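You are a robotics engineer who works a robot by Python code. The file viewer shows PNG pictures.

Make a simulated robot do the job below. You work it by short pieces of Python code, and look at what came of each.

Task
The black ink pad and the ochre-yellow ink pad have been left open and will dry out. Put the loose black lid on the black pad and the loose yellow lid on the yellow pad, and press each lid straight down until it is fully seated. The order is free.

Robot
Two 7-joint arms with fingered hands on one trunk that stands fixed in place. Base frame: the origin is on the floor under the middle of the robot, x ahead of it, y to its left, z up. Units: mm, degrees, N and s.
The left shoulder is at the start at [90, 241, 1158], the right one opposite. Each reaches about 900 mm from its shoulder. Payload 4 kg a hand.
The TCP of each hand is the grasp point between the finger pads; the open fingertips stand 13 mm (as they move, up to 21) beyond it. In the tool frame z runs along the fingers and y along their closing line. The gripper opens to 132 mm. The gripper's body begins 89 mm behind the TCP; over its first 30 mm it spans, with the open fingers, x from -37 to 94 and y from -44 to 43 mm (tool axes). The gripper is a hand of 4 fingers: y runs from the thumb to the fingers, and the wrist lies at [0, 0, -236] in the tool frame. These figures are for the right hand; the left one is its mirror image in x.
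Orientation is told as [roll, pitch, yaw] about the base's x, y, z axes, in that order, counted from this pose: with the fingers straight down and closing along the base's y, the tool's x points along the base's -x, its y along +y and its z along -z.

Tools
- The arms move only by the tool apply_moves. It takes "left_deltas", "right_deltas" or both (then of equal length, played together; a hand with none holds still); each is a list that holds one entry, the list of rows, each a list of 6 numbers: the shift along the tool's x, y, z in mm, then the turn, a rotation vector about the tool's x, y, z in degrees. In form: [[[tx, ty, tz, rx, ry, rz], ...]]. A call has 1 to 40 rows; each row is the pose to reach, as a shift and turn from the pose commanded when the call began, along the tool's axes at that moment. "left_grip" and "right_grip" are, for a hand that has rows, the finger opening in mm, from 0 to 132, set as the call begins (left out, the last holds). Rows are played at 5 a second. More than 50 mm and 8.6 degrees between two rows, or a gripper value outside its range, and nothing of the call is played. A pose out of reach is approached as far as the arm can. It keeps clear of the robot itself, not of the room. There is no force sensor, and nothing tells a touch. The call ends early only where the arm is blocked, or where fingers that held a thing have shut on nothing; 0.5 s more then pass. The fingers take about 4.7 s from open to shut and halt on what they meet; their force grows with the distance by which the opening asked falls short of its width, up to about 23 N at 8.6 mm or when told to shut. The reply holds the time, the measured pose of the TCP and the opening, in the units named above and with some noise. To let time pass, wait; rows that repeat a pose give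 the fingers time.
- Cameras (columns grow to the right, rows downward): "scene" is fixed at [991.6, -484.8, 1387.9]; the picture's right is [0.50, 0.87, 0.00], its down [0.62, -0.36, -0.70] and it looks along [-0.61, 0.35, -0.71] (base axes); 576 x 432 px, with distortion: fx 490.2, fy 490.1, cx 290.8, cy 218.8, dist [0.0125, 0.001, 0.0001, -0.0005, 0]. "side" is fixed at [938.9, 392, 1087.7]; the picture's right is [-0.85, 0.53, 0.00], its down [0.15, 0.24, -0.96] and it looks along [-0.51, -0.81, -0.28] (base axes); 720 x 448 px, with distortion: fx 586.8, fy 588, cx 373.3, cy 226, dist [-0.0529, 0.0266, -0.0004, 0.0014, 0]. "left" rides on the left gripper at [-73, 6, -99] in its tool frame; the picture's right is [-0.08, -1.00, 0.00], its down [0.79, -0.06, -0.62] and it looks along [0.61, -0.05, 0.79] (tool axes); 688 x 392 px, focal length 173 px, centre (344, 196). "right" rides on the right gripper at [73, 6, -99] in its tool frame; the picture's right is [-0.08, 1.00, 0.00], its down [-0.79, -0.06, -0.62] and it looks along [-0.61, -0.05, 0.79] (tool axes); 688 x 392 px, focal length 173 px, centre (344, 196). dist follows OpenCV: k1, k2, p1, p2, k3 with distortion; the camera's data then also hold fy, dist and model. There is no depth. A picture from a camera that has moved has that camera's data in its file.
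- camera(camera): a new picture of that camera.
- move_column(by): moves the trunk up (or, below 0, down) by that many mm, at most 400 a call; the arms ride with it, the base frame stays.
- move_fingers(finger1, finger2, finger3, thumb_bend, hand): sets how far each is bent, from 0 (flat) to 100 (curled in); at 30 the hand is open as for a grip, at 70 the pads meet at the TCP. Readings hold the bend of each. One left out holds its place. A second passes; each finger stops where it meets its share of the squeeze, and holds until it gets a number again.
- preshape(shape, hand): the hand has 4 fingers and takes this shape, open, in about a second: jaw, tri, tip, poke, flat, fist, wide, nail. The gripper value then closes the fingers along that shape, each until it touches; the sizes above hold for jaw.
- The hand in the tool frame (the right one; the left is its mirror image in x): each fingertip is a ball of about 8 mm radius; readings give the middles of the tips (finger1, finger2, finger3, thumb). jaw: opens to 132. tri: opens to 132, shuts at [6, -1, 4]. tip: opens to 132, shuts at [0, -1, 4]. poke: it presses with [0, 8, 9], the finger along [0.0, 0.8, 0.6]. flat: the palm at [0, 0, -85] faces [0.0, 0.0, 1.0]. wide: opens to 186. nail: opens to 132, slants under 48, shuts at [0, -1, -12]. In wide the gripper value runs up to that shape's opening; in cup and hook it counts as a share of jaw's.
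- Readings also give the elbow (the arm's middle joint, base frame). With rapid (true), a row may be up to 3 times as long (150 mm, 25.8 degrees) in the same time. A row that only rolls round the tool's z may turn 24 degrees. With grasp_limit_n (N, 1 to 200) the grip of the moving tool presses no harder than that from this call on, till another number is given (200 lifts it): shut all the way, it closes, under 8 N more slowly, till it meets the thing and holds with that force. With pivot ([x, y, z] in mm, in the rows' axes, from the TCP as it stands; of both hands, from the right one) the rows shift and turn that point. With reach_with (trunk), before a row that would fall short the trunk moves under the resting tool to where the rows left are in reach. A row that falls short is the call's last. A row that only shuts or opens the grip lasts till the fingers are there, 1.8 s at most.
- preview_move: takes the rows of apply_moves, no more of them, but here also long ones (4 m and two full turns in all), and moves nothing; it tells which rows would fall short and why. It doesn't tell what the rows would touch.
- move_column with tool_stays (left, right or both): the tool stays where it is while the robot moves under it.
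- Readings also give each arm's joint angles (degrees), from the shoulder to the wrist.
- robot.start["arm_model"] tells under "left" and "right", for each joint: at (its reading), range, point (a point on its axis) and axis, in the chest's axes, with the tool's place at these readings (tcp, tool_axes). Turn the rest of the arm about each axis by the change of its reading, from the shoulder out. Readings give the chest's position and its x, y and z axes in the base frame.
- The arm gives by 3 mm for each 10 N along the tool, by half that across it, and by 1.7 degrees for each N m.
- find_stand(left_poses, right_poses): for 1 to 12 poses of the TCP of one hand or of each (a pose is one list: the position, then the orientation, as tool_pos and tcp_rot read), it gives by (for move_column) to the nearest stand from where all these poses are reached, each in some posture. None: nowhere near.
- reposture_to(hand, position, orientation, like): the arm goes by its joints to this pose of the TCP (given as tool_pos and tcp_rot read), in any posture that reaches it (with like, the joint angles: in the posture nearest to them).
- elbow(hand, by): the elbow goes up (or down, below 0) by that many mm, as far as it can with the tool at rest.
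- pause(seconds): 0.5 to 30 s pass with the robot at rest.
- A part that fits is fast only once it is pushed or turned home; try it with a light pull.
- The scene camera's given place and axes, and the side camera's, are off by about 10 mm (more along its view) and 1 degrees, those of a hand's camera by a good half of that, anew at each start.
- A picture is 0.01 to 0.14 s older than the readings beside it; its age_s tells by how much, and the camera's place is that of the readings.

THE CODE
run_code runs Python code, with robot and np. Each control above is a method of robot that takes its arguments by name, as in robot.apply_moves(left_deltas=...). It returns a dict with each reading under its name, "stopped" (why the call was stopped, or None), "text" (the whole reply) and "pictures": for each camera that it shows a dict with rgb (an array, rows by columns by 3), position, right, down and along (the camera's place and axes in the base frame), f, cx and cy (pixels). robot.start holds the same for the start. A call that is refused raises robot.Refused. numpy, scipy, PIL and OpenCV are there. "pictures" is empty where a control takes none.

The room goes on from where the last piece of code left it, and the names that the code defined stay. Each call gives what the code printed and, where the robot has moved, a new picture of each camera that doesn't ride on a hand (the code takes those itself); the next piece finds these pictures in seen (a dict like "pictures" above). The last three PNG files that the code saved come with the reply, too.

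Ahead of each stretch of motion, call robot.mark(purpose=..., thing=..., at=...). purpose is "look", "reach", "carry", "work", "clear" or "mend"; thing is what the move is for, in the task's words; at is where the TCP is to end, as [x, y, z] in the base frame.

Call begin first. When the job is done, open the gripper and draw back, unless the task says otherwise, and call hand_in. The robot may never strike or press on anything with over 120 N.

Request:
begin()

```text
The code runs in /workdir/runs/start0.
t: 0.0
left_tool_pos: [555.4, 40.0, 1020.0]
left_tcp_rot: [0.0, 0.0, 0.0]
left_width: 131.5
left_shape: jaw
left_bend: [30.0, 30.0, 30.0, 30.0]
left_fingertips: [[-23.1, 74.6, 5.2], [-0.3, 72.9, 4.9], [23.7, 73.8, 4.8], [0.5, -75.8, 4.4]]
left_joint angles: [154.3, -14.2, 18.5, 88.4, 0.9, -54.6, 112.6]
left_elbow: [300.8, 144.1, 1415.1]
right_tool_pos: [399.9, -409.3, 949.1]
right_tcp_rot: [0.0, 0.0, 0.0]
right_width: 131.8
right_shape: jaw
right_bend: [30.0, 30.0, 30.0, 30.0]
right_fingertips: [[22.8, 73.8, 4.6], [0.2, 74.7, 4.9], [-23.0, 73.9, 4.9], [-0.1, -74.6, 4.0]]
right_joint angles: [167.7, 17.8, -22.9, 126.2, -15.0, -28.2, -104.5]
right_elbow: [232.3, -356.9, 1449.8]
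trunk travel left (down, up): [-172.0, 179.0]
chest position: [70.5, -0.8, 1160.5]
chest axes: [[0.9882, -0.0002, -0.1532], [0.0002, 1.0, 0.0], [0.1532, 0.0, 0.9882]]
at 0 s; pictures: scene, side
```

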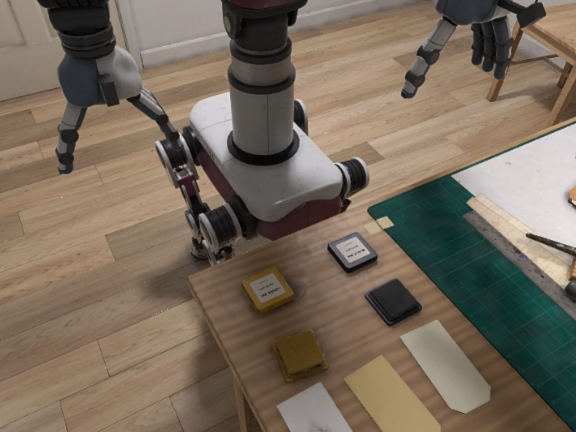

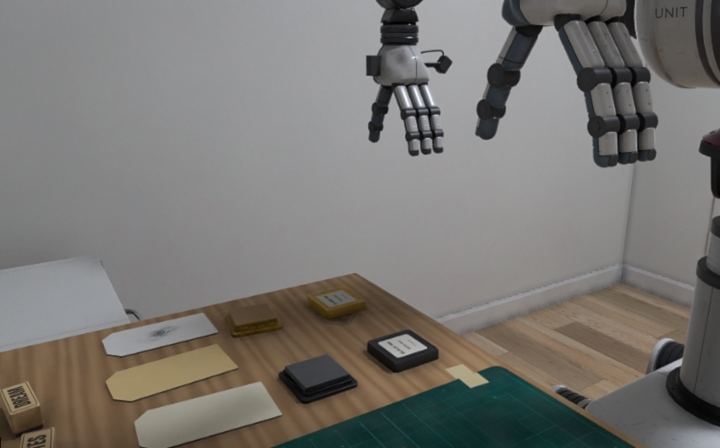

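```python
from PIL import Image
import cv2, json
print(robot.start.keys())
P={}
for c in ['scene','side','left','right']:
    r=robot.camera(camera=c)
    p=r['pictures'][c]
    P[c]=p
    print(c,{k:v for k,v in p.items() if k!='rgb'})
    Image.fromarray(p['rgb']).save(f'{c}0.png')
def crop(p,box,s,name):
    im=Image.fromarray(p['rgb'] if isinstance(p,dict) else p).crop(box)
    im=im.resize((im.width*s,im.height*s),Image.BICUBIC); im.save(name)
crop(P['scene'],(220,210,440,400),5,'a.png')
crop(P['side'],(210,270,470,420),5,'b.png')
crop(P['right'],(0,0,688,392),2,'c.png')
print(robot.start['arm_model'])
```

```text
dict_keys(['stopped', 'text', 't', 'left_tool_pos', 'left_tcp_rot', 'left_width', 'left_shape', 'left_bend', 'left_fingertips', 'left_joint angles', 'left_elbow', 'right_tool_pos', 'right_tcp_rot', 'right_width', 'right_shape', 'right_bend', 'right_fingertips', 'right_joint angles', 'right_elbow', 'trunk travel left (down, up)', 'chest position', 'chest axes', 'pictures', 'arm_model'])
scene {'position': array([ 991.6, -484.8, 1387.9]), 'right': array([0.4994, 0.8664, 0.    ]), 'down': array([ 0.618 , -0.3562, -0.7008]), 'along': array([-0.6072,  0.35  , -0.7133]), 'f': 490.2, 'cx': 290.8, 'cy': 218.8, 'fy': 490.1, 'dist': array([ 0.0125,  0.001 ,  0.0001, -0.0005,  0.    ]), 'model': 'radial', 'age_s': 0.062}
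side {'position': array([ 938.9,  392. , 1087.7]), 'right': array([-0.8488,  0.5286,  0.    ]), 'down': array([ 0.1486,  0.2387, -0.9597]), 'along': array([-0.5073, -0.8146, -0.2812]), 'f': 586.8, 'cx': 373.3, 'cy': 226.0, 'fy': 588.0, 'dist': array([-0.0529,  0.0266, -0.0004,  0.0014,  0.    ]), 'model': 'radial', 'age_s': 0.097}
left {'position': array([ 629.1,   47. , 1119.3]), 'right': array([ 7.860e-02, -9.969e-01, -9.000e-04]), 'down': array([-0.7842, -0.0624,  0.6174]), 'along': array([-0.6155, -0.0479, -0.7867]), 'f': 172.8, 'cx': 344.0, 'cy': 196.0, 'age_s': 0.045}
right {'position': array([ 325.9, -401.3, 1047.7]), 'right': array([0.0787, 0.9969, 0.0011]), 'down': array([ 0.7851, -0.0627,  0.6162]), 'along': array([ 0.6144, -0.0477, -0.7876]), 'f': 172.8, 'cx': 344.0, 'cy': 196.0, 'age_s': 0.046}
{'left': {'at': [154.34, -14.25, 18.49, 88.43, 0.92, -54.61, 112.63], 'range': [[-66.0, 170.0], [-23.0, 147.0], [-147.0, 147.0], [2.0, 144.0], [-164.0, 164.0], [-115.0, 115.0], [-172.0, 172.0]], 'point': [[20.0, 170.2, 0.0], [20.0, 241.2, 0.0], [63.2, 215.8, 90.0], [189.0, 147.4, 285.2], [285.5, 108.3, 265.9], [464.8, 40.7, 167.5], [473.2, 40.7, 113.1]], 'axis': [[0.0, -1.0, 0.0], [-0.9014, 0.0, 0.433], [-0.4197, 0.2461, -0.8737], [0.3869, 0.9192, 0.0731], [-0.8323, 0.3139, 0.4568], [-0.3805, -0.9229, -0.059], [-0.1533, 0.0001, 0.9882]], 'slides': [False, False, False, False, False, False, False], 'tcp': [501.0, 40.6, -66.1], 'tool_axes': [[-0.9882, 0.0002, -0.1533], [0.0002, 1.0, -0.0001], [0.1533, -0.0001, -0.9882]]}, 'right': {'at': [167.7, 17.77, -22.86, 126.17, -15.04, -28.19, -104.49], 'range': [[-66.0, 170.0], [-23.0, 147.0], [-147.0, 147.0], [2.0, 144.0], [-164.0, 164.0], [-115.0, 115.0], [-172.0, 172.0]], 'point': [[20.0, -170.2, 0.0], [20.0, -241.2, 0.0], [40.9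, -272.6, 95.8], [116.2, -357.2, 309.8], [196.4, -383.4, 245.9], [322.8, -408.9, 73.3], [331.2, -408.9, 18.9]], 'axis': [[0.0, -1.0, 0.0], [0.977, 0.0, -0.213], [0.2029, -0.3052, 0.9304], [0.4394, 0.8775, 0.1921], [0.5867, -0.1185, -0.8011], [-0.2479, -0.968, -0.0384], [0.1529, 0.0001, -0.9882]], 'slides': [False, False, False, False, False, False, False], 'tcp': [358.9, -408.9, -160.3], 'tool_axes': [[-0.9882, 0.0007, -0.1529], [0.0007, 1.0, 0.0002], [0.1529, 0.0001, -0.9882]]}}
at 0 s; pictures: a.png, b.png, c.png
```

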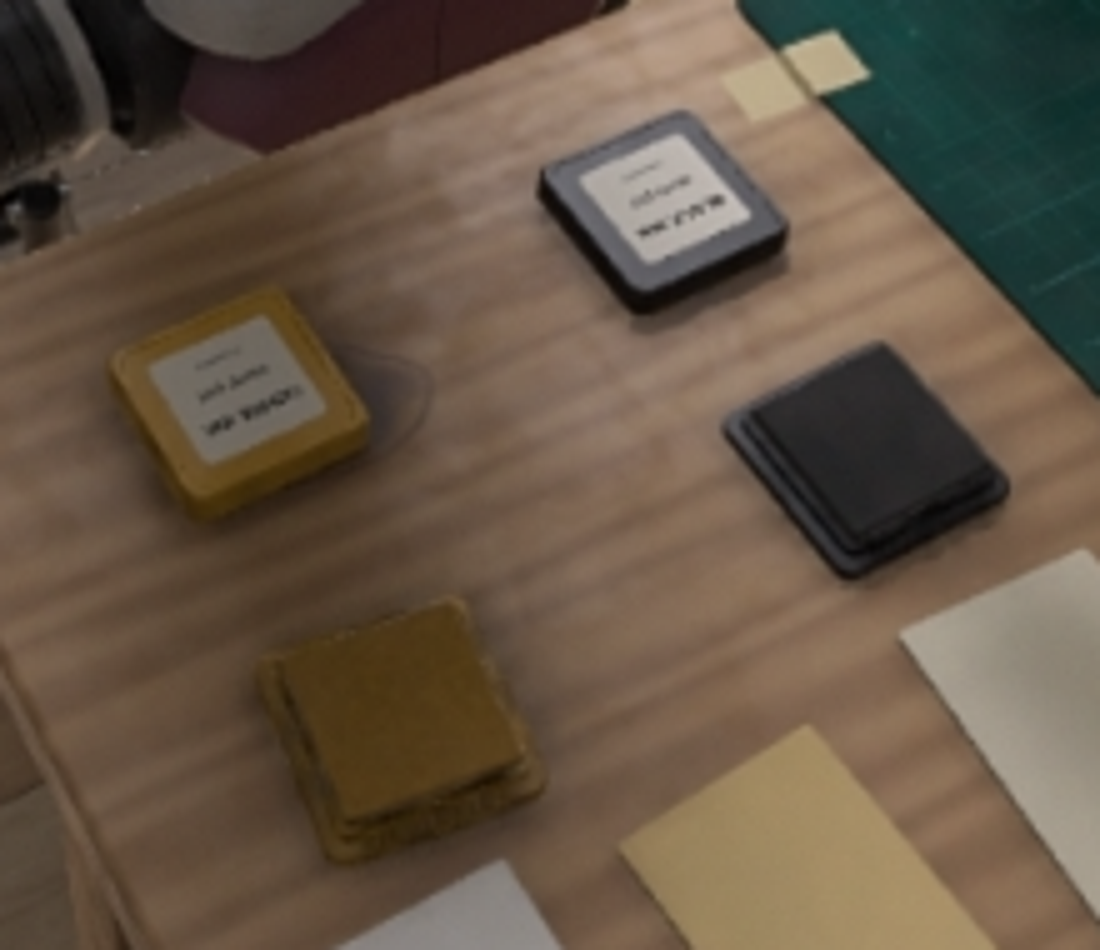

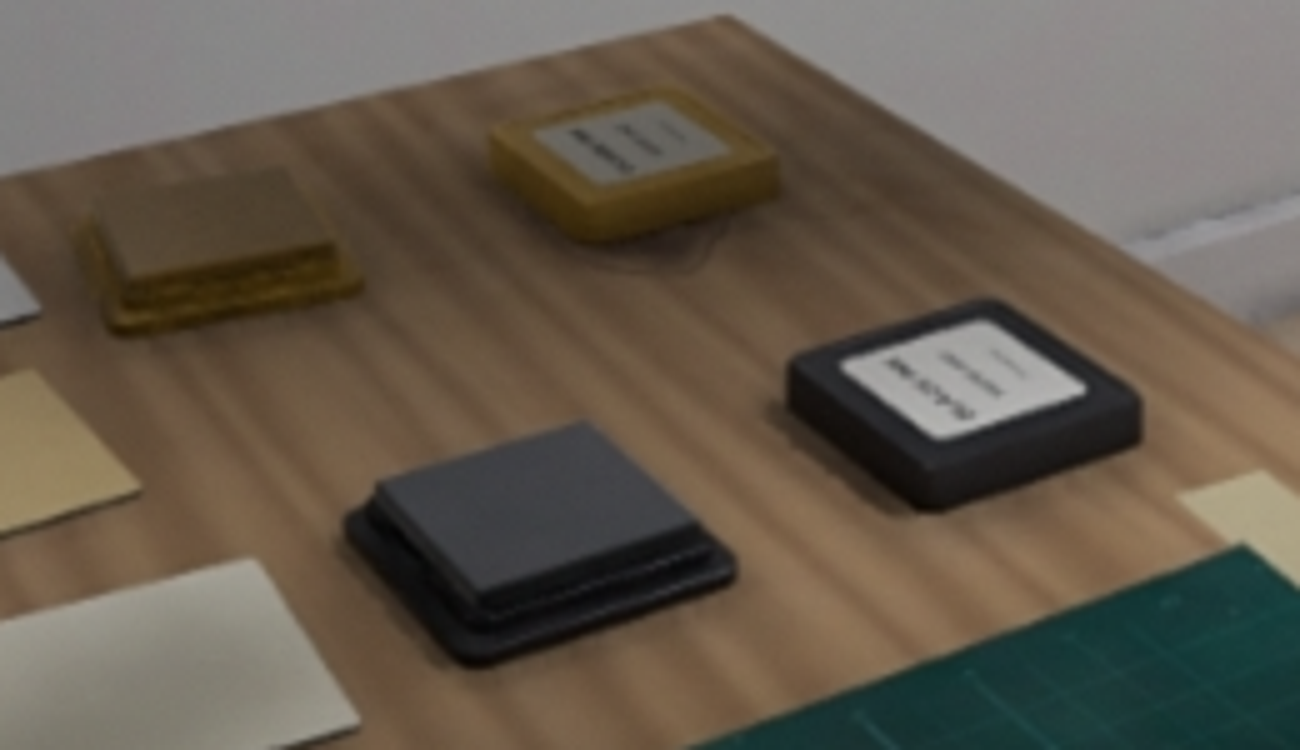

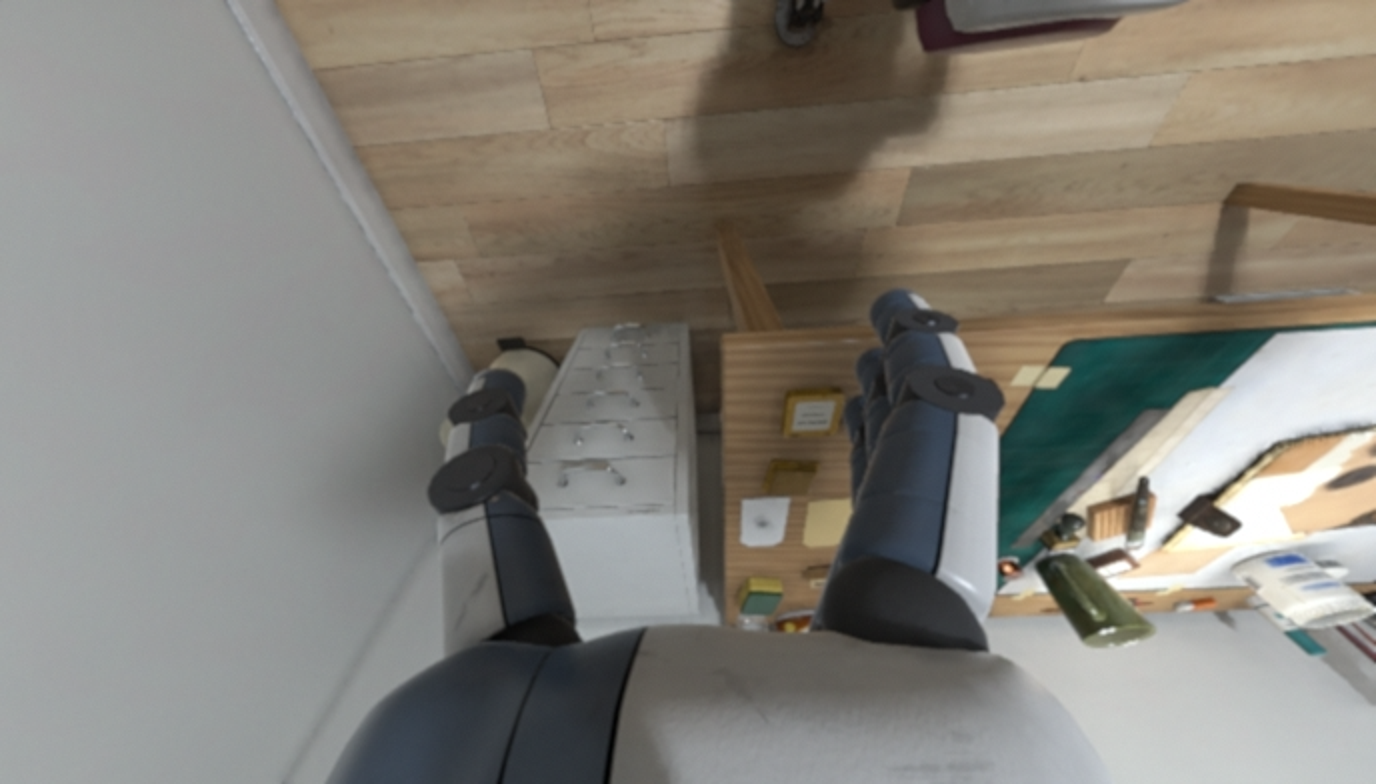

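```python
def K(p):
    return np.array([[p['f'],0,p['cx']],[0,p.get('fy',p['f']),p['cy']],[0,0,1.]])
def Rm(p): return np.array([p['right'],p['down'],p['along']])
def ray(p,uv):
    d=p.get('dist',np.zeros(5))
    n=cv2.undistortPoints(np.array([[uv]],float),K(p),np.array(d,float))[0,0]
    v=Rm(p).T@np.array([n[0],n[1],1.]); return np.array(p['position'],float),v/np.linalg.norm(v)
def proj(p,X):
    X=np.atleast_2d(np.array(X,float)); Xc=(X-p['position'])@Rm(p).T
    uv,_=cv2.projectPoints(Xc,np.zeros(3),np.zeros(3),K(p),np.array(p.get('dist',np.zeros(5)),float)); return uv[:,0]
def tri(obs):
    A=np.zeros((3,3));b=np.zeros(3)
    for p,uv in obs:
        o,v=ray(p,uv);M=np.eye(3)-np.outer(v,v);A+=M;b+=M@o
    X=np.linalg.solve(A,b)
    return X,[np.linalg.norm(np.cross(X-ray(p,uv)[0],ray(p,uv)[1])) for p,uv in obs]
def onz(p,uv,z):
    o,v=ray(p,uv);return o+v*(z-o[2])/v[2]
A=lambda x,y:(220+(x+.5)/5-.5,210+(y+.5)/5-.5)
B=lambda x,y:(210+(x+.5)/5-.5,270+(y+.5)/5-.5)
np.set_printoptions(precision=1,suppress=True)
pairs={'blk label -x-y':(A(578,177),B(987,318)),'blk label -x+y':(A(680,132),B(1090,390)),'blk label +x+y':(A(753,216),B(937,442)),'blk label +x-y':(A(646,267),B(838,364)),
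'yel label -x-y':(A(147,364),B(660,98)),'yel label -x+y':(A(265,316),B(733,152)),'yel label +x+y':(A(329,410),B(598,186)),'yel label +x-y':(A(209,466),B(531,130)),
'blk pad -x-y':(A(750,407),B(585,421)),'blk pad -x+y':(A(882,342),B(697,520)),'blk pad +x+y':(A(993,463),B(478,594)),'blk pad +x-y':(A(858,537),B(377,485)),
'yel pad -x-y':(A(283,655),B(285,167)),'yel pad -x+y':(A(447,600),B(335,238)),'yel pad +x+y':(A(522,750),B(130,279)),'yel pad +x-y':(A(344,820),B(93,202)),
'table corner':((188.5,278),B(727,14))}
for k,(a,b) in pairs.items():
    print(k,*tri([(P['scene'],a),(P['side'],b)]))
crop(P['left'],(0,0,688,392),2,'c.png')
crop(P['scene'],(0,0,576,432),2,'a.png')
crop(P['side'],(0,0,720,448),2,'b.png')
```

```text
blk label -x-y [ 553.1 -143.8  759.3] [np.float64(3.5900032669189184), np.float64(3.5900032669189175)]
blk label -x+y [ 553.1 -101.4  758.8] [np.float64(3.6930730441592434), np.float64(3.6930730441592163)]
blk label +x+y [ 596.2 -101.6  757.7] [np.float64(3.8770819459153594), np.float64(3.87708194591538)]
blk label +x-y [ 595.9 -145.2  757.7] [np.float64(3.3715540573454272), np.float64(3.3715540573454414)]
yel label -x-y [ 553.8 -307.2  761.4] [np.float64(4.842187060737368), np.float64(4.842187060737531)]
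yel label -x+y [ 554.  -265.1  759.8] [np.float64(4.537899572729587), np.float64(4.537899572729545)]
yel label +x+y [ 596.5 -265.2  759.4] [np.float64(4.639709997202405), np.float64(4.639709997202437)]
yel label +x-y [ 596.2 -307.4  760.1] [np.float64(4.096669515664761), np.float64(4.096669515664795)]
blk pad -x-y [ 660.8 -150.2  759.2] [np.float64(4.309049857661333), np.float64(4.309049857661356)]
blk pad -x+y [660.9 -98.3 759.2] [np.float64(4.020477703019377), np.float64(4.020477703019226)]
blk pad +x+y [713.9 -97.2 758.4] [np.float64(3.660037303275721), np.float64(3.660037303275582)]
blk pad +x-y [ 713.9 -149.4  758. ] [np.float64(3.332057157786469), np.float64(3.332057157786598)]
yel pad -x-y [ 665.5 -319.2  760.5] [np.float64(4.696792571589889), np.float64(4.696792571589966)]
yel pad -x+y [ 672.7 -268.7  760.5] [np.float64(3.9009862654996095), np.float64(3.900986265499646)]
yel pad +x+y [ 725.  -275.4  759.7] [np.float64(5.046510880467756), np.float64(5.04651088046766)]
yel pad +x-y [ 717.3 -328.4  758.4] [np.float64(4.683482755605955), np.float64(4.683482755605992)]
table corner [ 486.8 -384.6  748.7] [np.float64(4.199846979749475), np.float64(4.199846979749555)]
at 0 s; pictures: c.png, a.png, b.png
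```

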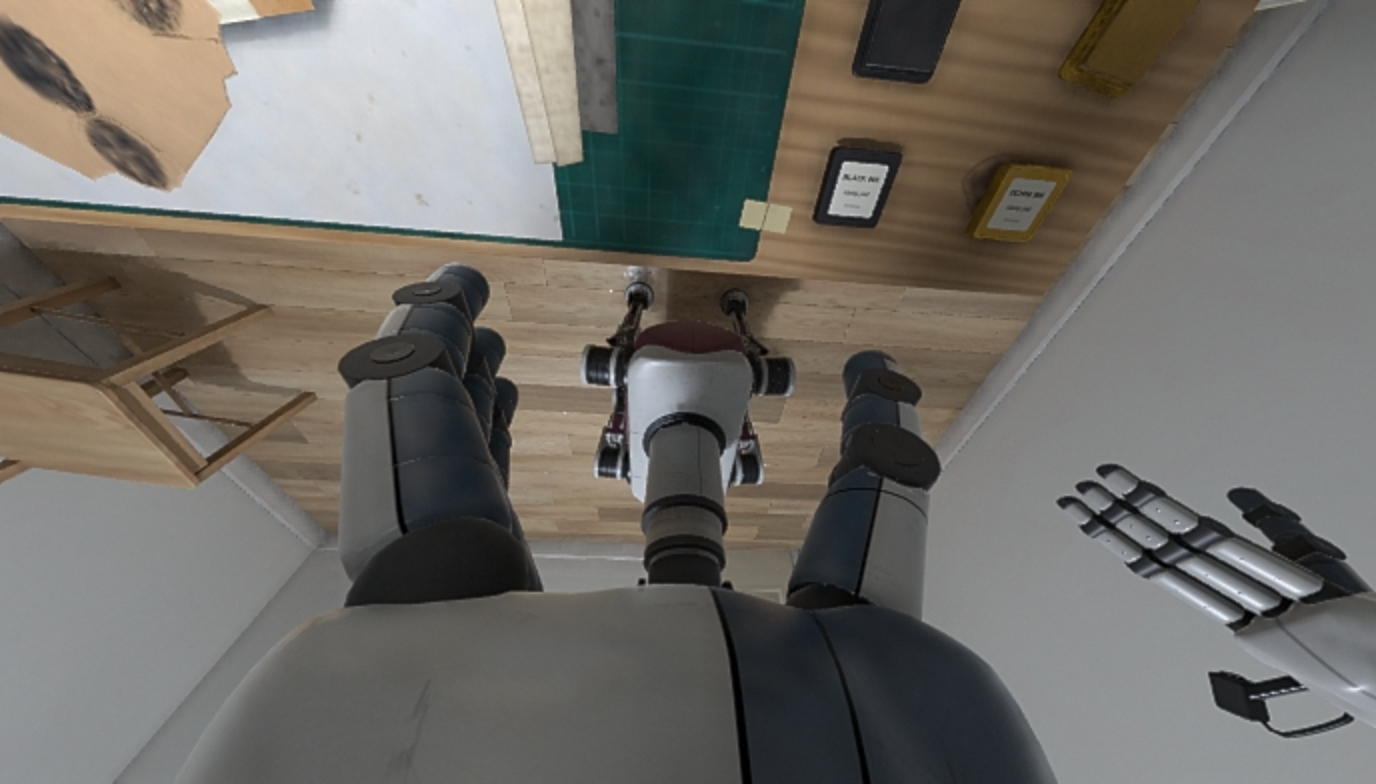

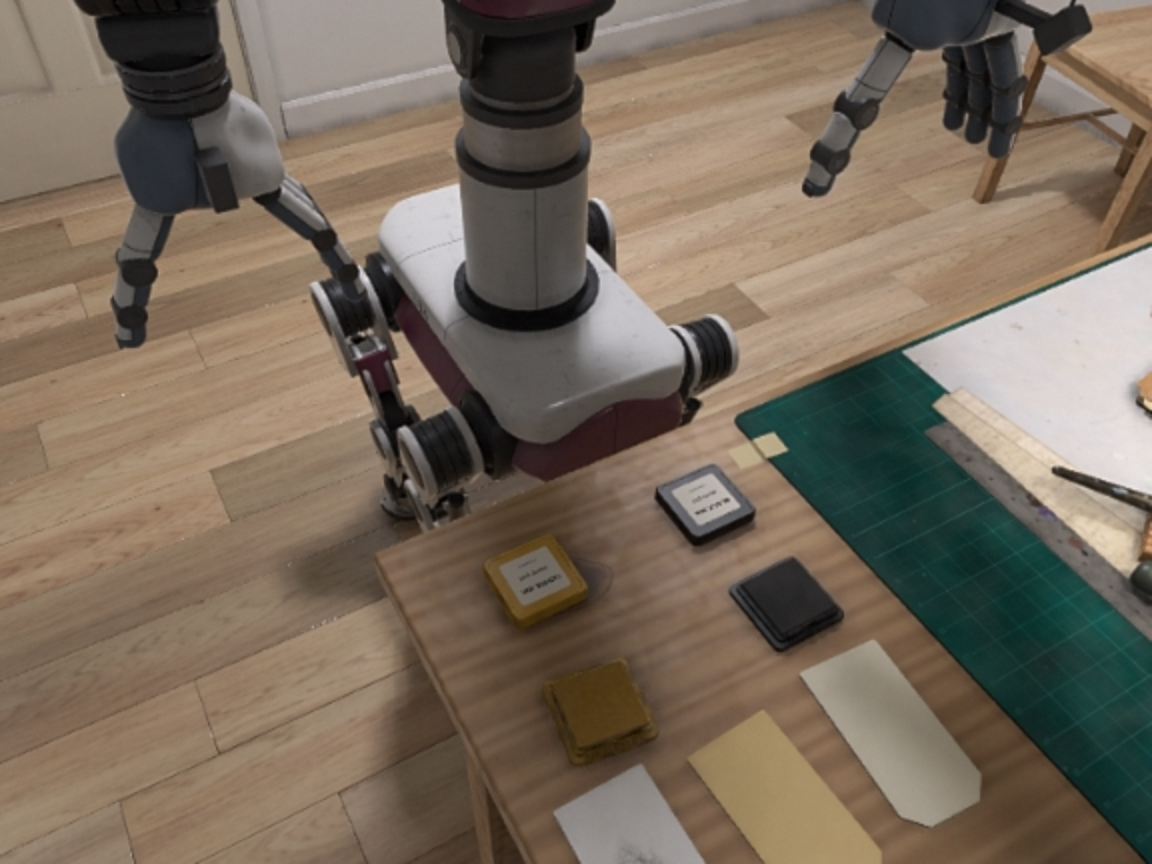

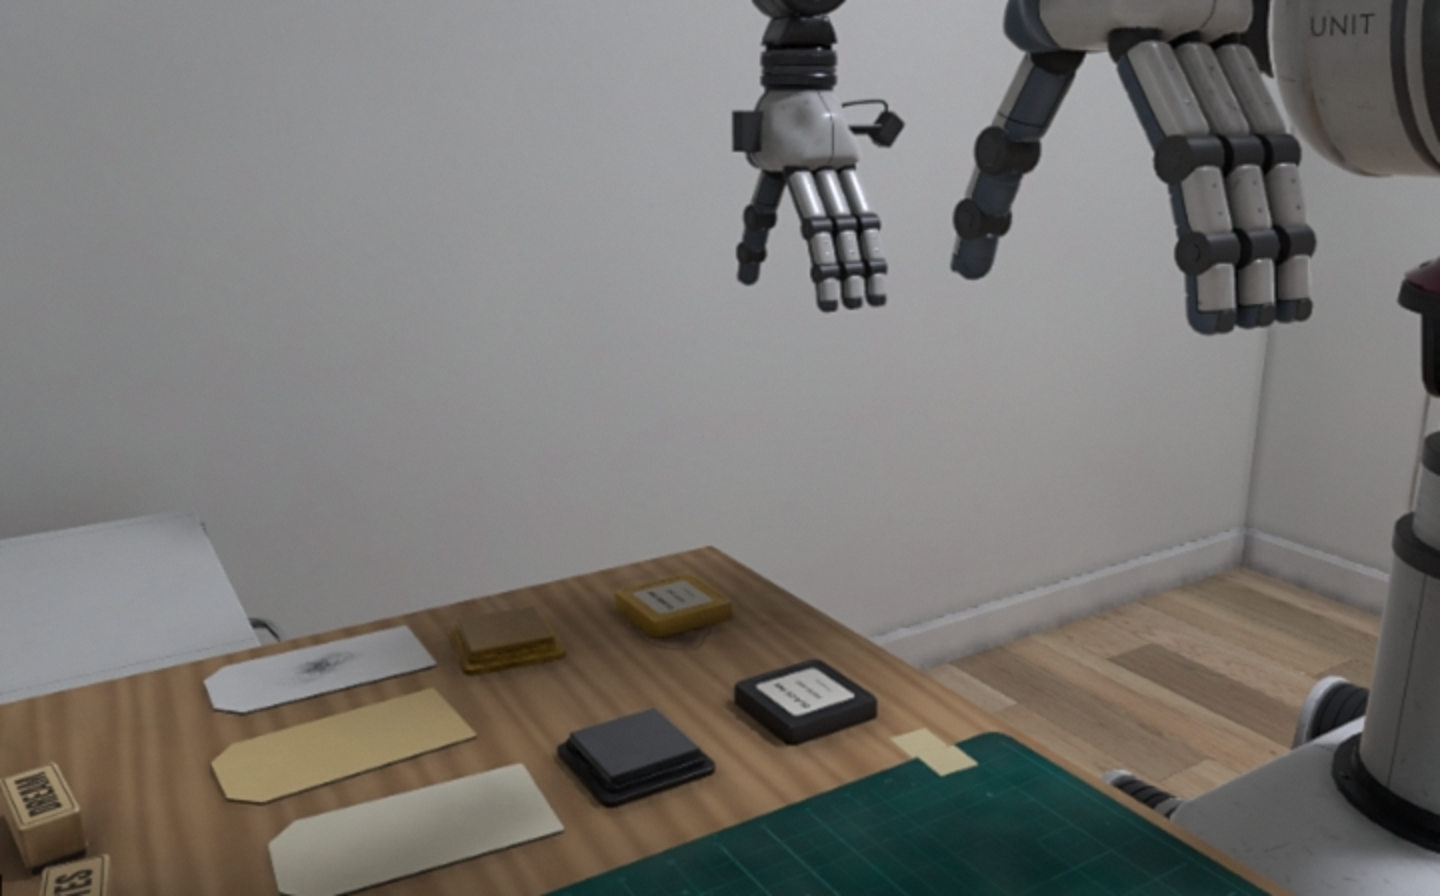

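```python
def avg(c,n=8):
    ps=[robot.camera(camera=c) for _ in range(n)]
    p=dict(ps[0]['pictures'][c])
    p['img']=np.mean([q['pictures'][c]['rgb'].astype(np.float32) for q in ps],0)
    p['rgb']=np.clip(p['img']+.5,0,255).astype(np.uint8)
    for k in ['position','right','down','along']:
        p[k]=np.mean([q['pictures'][c][k] for q in ps],0)
    U,_,Vt=np.linalg.svd(Rm(p)); R=U@Vt; p['right'],p['down'],p['along']=R
    p['rd']={k:np.mean([q[k] for q in ps],0) for k in ps[0] if any(s in k for s in ['tool_pos','tcp_rot','fingertips','width'])}
    return p
S0={c:avg(c) for c in ['scene','side','left','right']}
print(S0['scene']['rd']); print(r.keys(), r['text'])
def cropg(p,box,s,name=None,g=0.7):
    a=(255*(p['img']/255)**g).clip(0,255).astype(np.uint8)
    im=Image.fromarray(a).crop(box); im=im.resize((im.width*s,im.height*s),Image.LANCZOS)
    if name: im.save(name)
    return im
cropg(S0['side'],(270,320,450,410),8,'a.png')
cropg(S0['scene'],(320,225,430,330),10,'b.png')
cropg(S0['left'],(390,0,620,135),6,'c.png')
```

```text
{}
dict_keys(['stopped', 'text', 'taken', 'pictures']) taken
at 0 s; pictures: a.png, b.png, c.png
```

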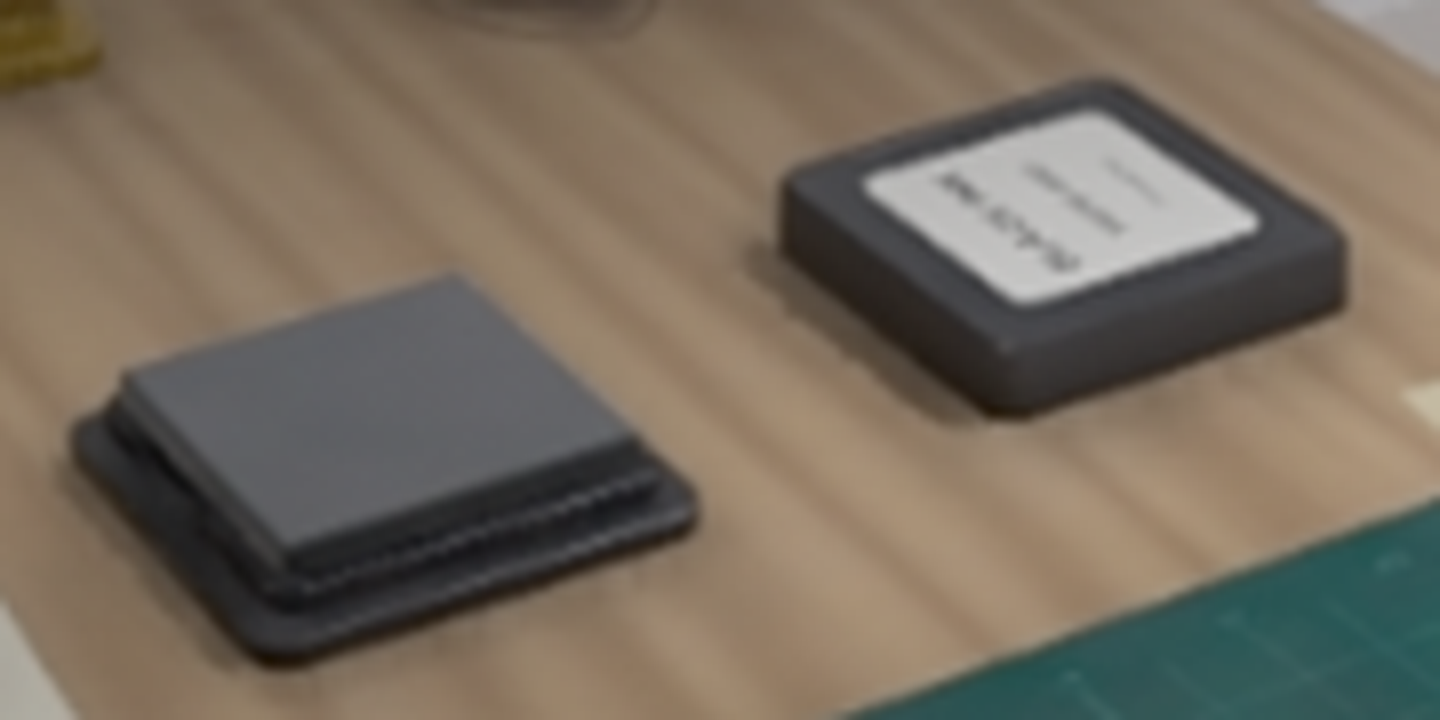

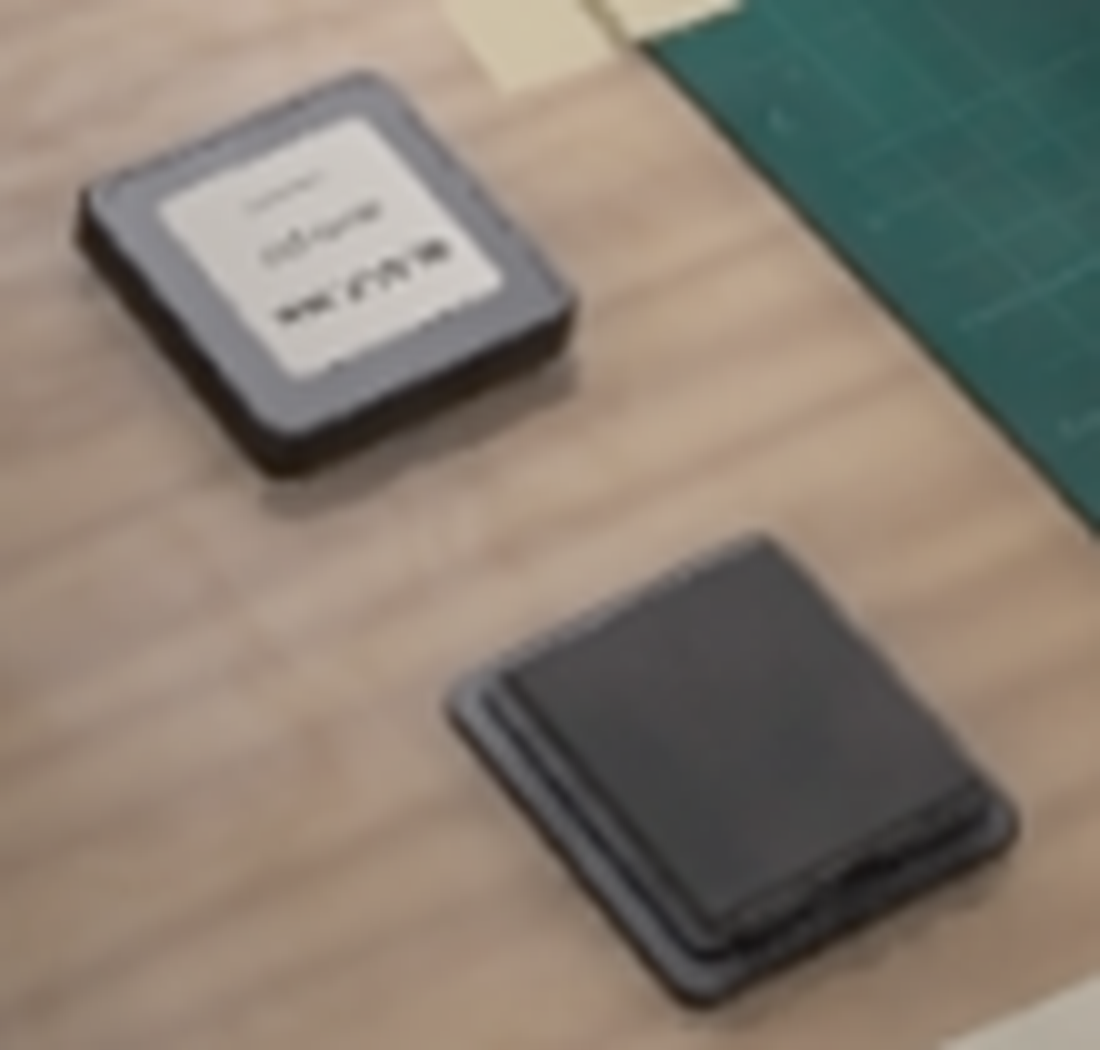

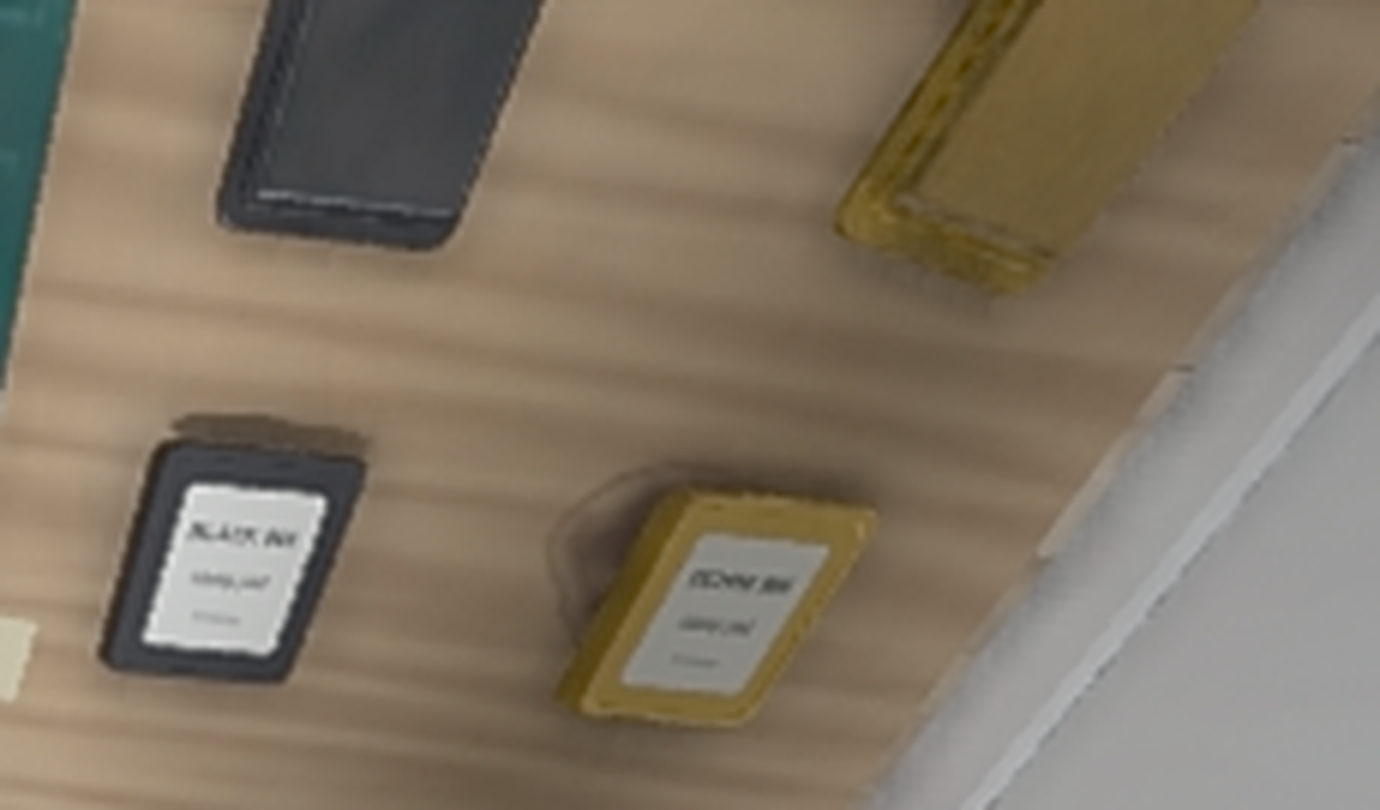

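```python
from scipy.spatial.transform import Rotation as Rot
from PIL import ImageDraw
R0=np.diag([-1.,1,-1])
def Rt(rpy): return Rot.from_euler('xyz',rpy,degrees=True).as_matrix()@R0
def tips(r,h): return np.array(r[h+'_tool_pos'])+np.array(r[h+'_fingertips'])@Rt(r[h+'_tcp_rot']).T
st=robot.start
def ov(p,box,s,pts=(),polys=(),name=None,g=0.7,rad=None):
    im=cropg(p,box,s,None,g); d=ImageDraw.Draw(im)
    T=lambda uv:((uv-np.array(box[:2])+.5)*s-.5)
    for X in pts:
        u=T(proj(p,X)[0]); rr=3 if rad is None else rad*p['f']/((np.array(X)-p['position'])@p['along'])*s
        d.ellipse([u[0]-rr,u[1]-rr,u[0]+rr,u[1]+rr],outline=(255,0,0))
    cols=[(255,0,0),(0,255,0),(0,255,255),(255,0,255),(255,255,0)]
    for i,Q in enumerate(polys):
        u=T(proj(p,Q)); d.line([tuple(x) for x in u]+[tuple(u[0])],fill=cols[i%5])
    if name: im.save(name)
    return im
def hcat(ims,name):
    W=sum(i.width for i in ims);H=max(i.height for i in ims);o=Image.new('RGB',(W,H));x=0
    for i in ims:o.paste(i,(x,0));x+=i.width
    o.save(name)
TT=np.vstack([tips(st,'left'),tips(st,'right')])
ov(S0['side'],(360,100,670,180),5,TT,name='a.png',rad=8)
hcat([ov(S0['scene'],(45,100,195,190),5,TT,rad=8),ov(S0['scene'],(390,30,520,110),5,TT,rad=8)],'b.png')
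cropg(S0['right'],(350,150,550,290),7,'c.png')
```

```text
at 0 s; pictures: a.png, b.png, c.png
```

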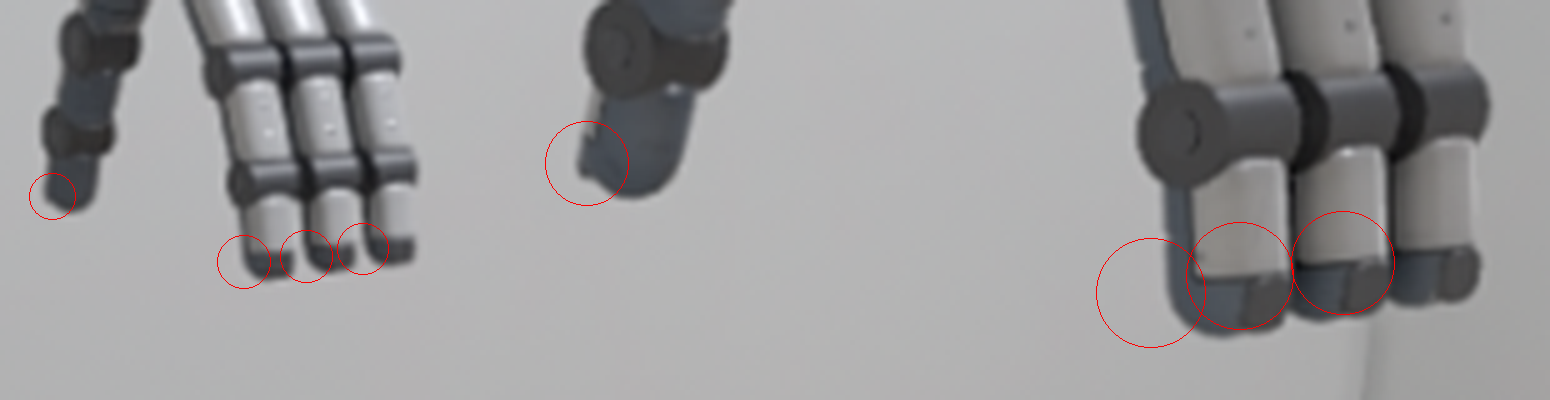

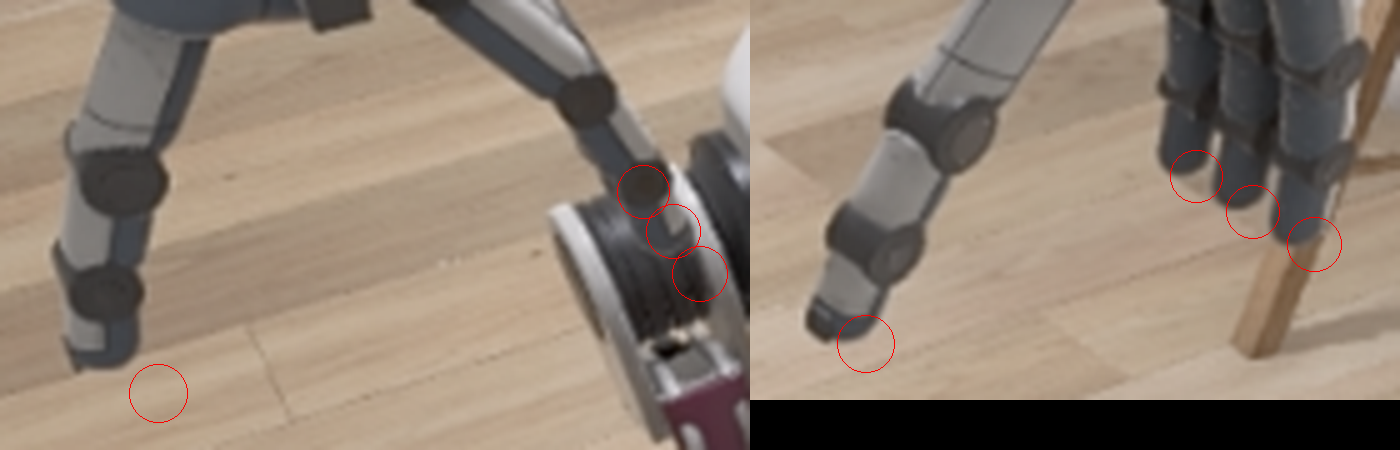

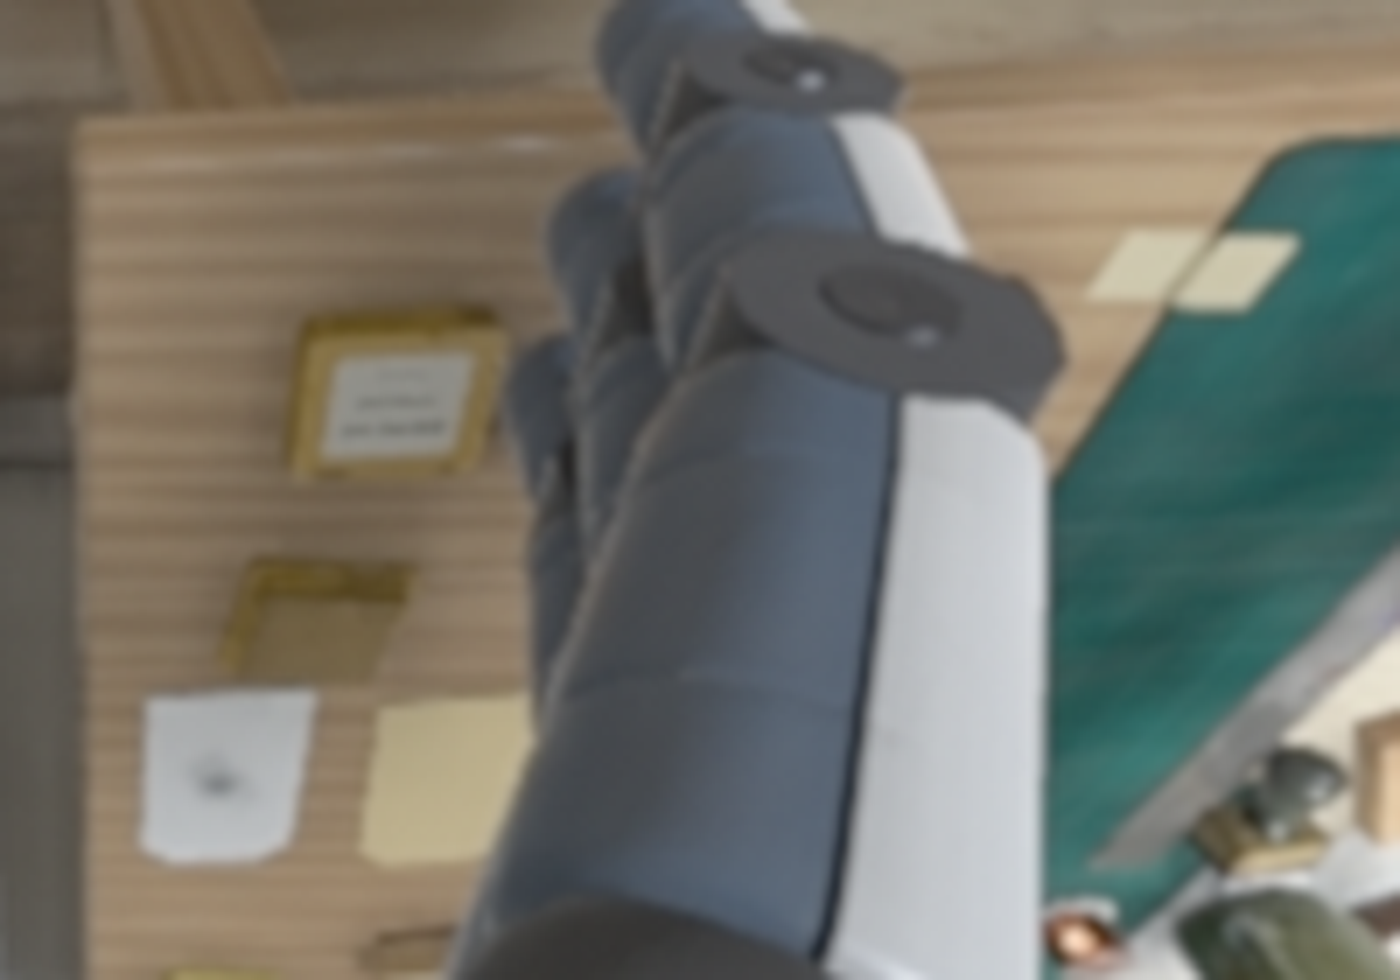

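```python
nomR=np.array([[23,74,5],[0,74,5],[-23,74,5],[0,-75.5,4.2]]);nomL=nomR*[-1,1,1]
TR=np.array([400,-409.3,949.1])+nomR@R0.T; TL=np.array(st['left_tool_pos'])+nomL@R0.T
hcat([ov(S0['right'],(215,170,285,230),8,TR,rad=8),ov(S0['right'],(410,135,490,230),8,TR,rad=8)],'a.png')
hcat([ov(S0['left'],(195,120,270,220),6,TL,rad=8),ov(S0['left'],(410,165,470,220),6,TL,rad=8),ov(S0['left'],(520,220,640,280),6,TR,rad=8)],'b.png')
hcat([cropg(S0['scene'],(355,195,405,245),10),cropg(S0['side'],(440,350,510,400),10),cropg(S0['left'],(360,90,405,140),10)],'c.png')
for c in ['left','right']:
    p=S0[c]; print(p['position'], (p['position']-st[c+'_tool_pos'])@R0); print(np.round(Rm(p)@R0,4).tolist())
```

```text
[ 629.1   47.  1119.3] [-73.7   7.  -99.3]
[[-0.0786, -0.9969, 0.0009], [0.7842, -0.0624, -0.6174], [0.6155, -0.0479, 0.7867]]
[ 325.9 -401.3 1047.7] [ 74.    8.  -98.6]
[[-0.0787, 0.9969, -0.0011], [-0.7851, -0.0627, -0.6162], [-0.6144, -0.0477, 0.7876]]
at 0 s; pictures: a.png, b.png, c.png
```

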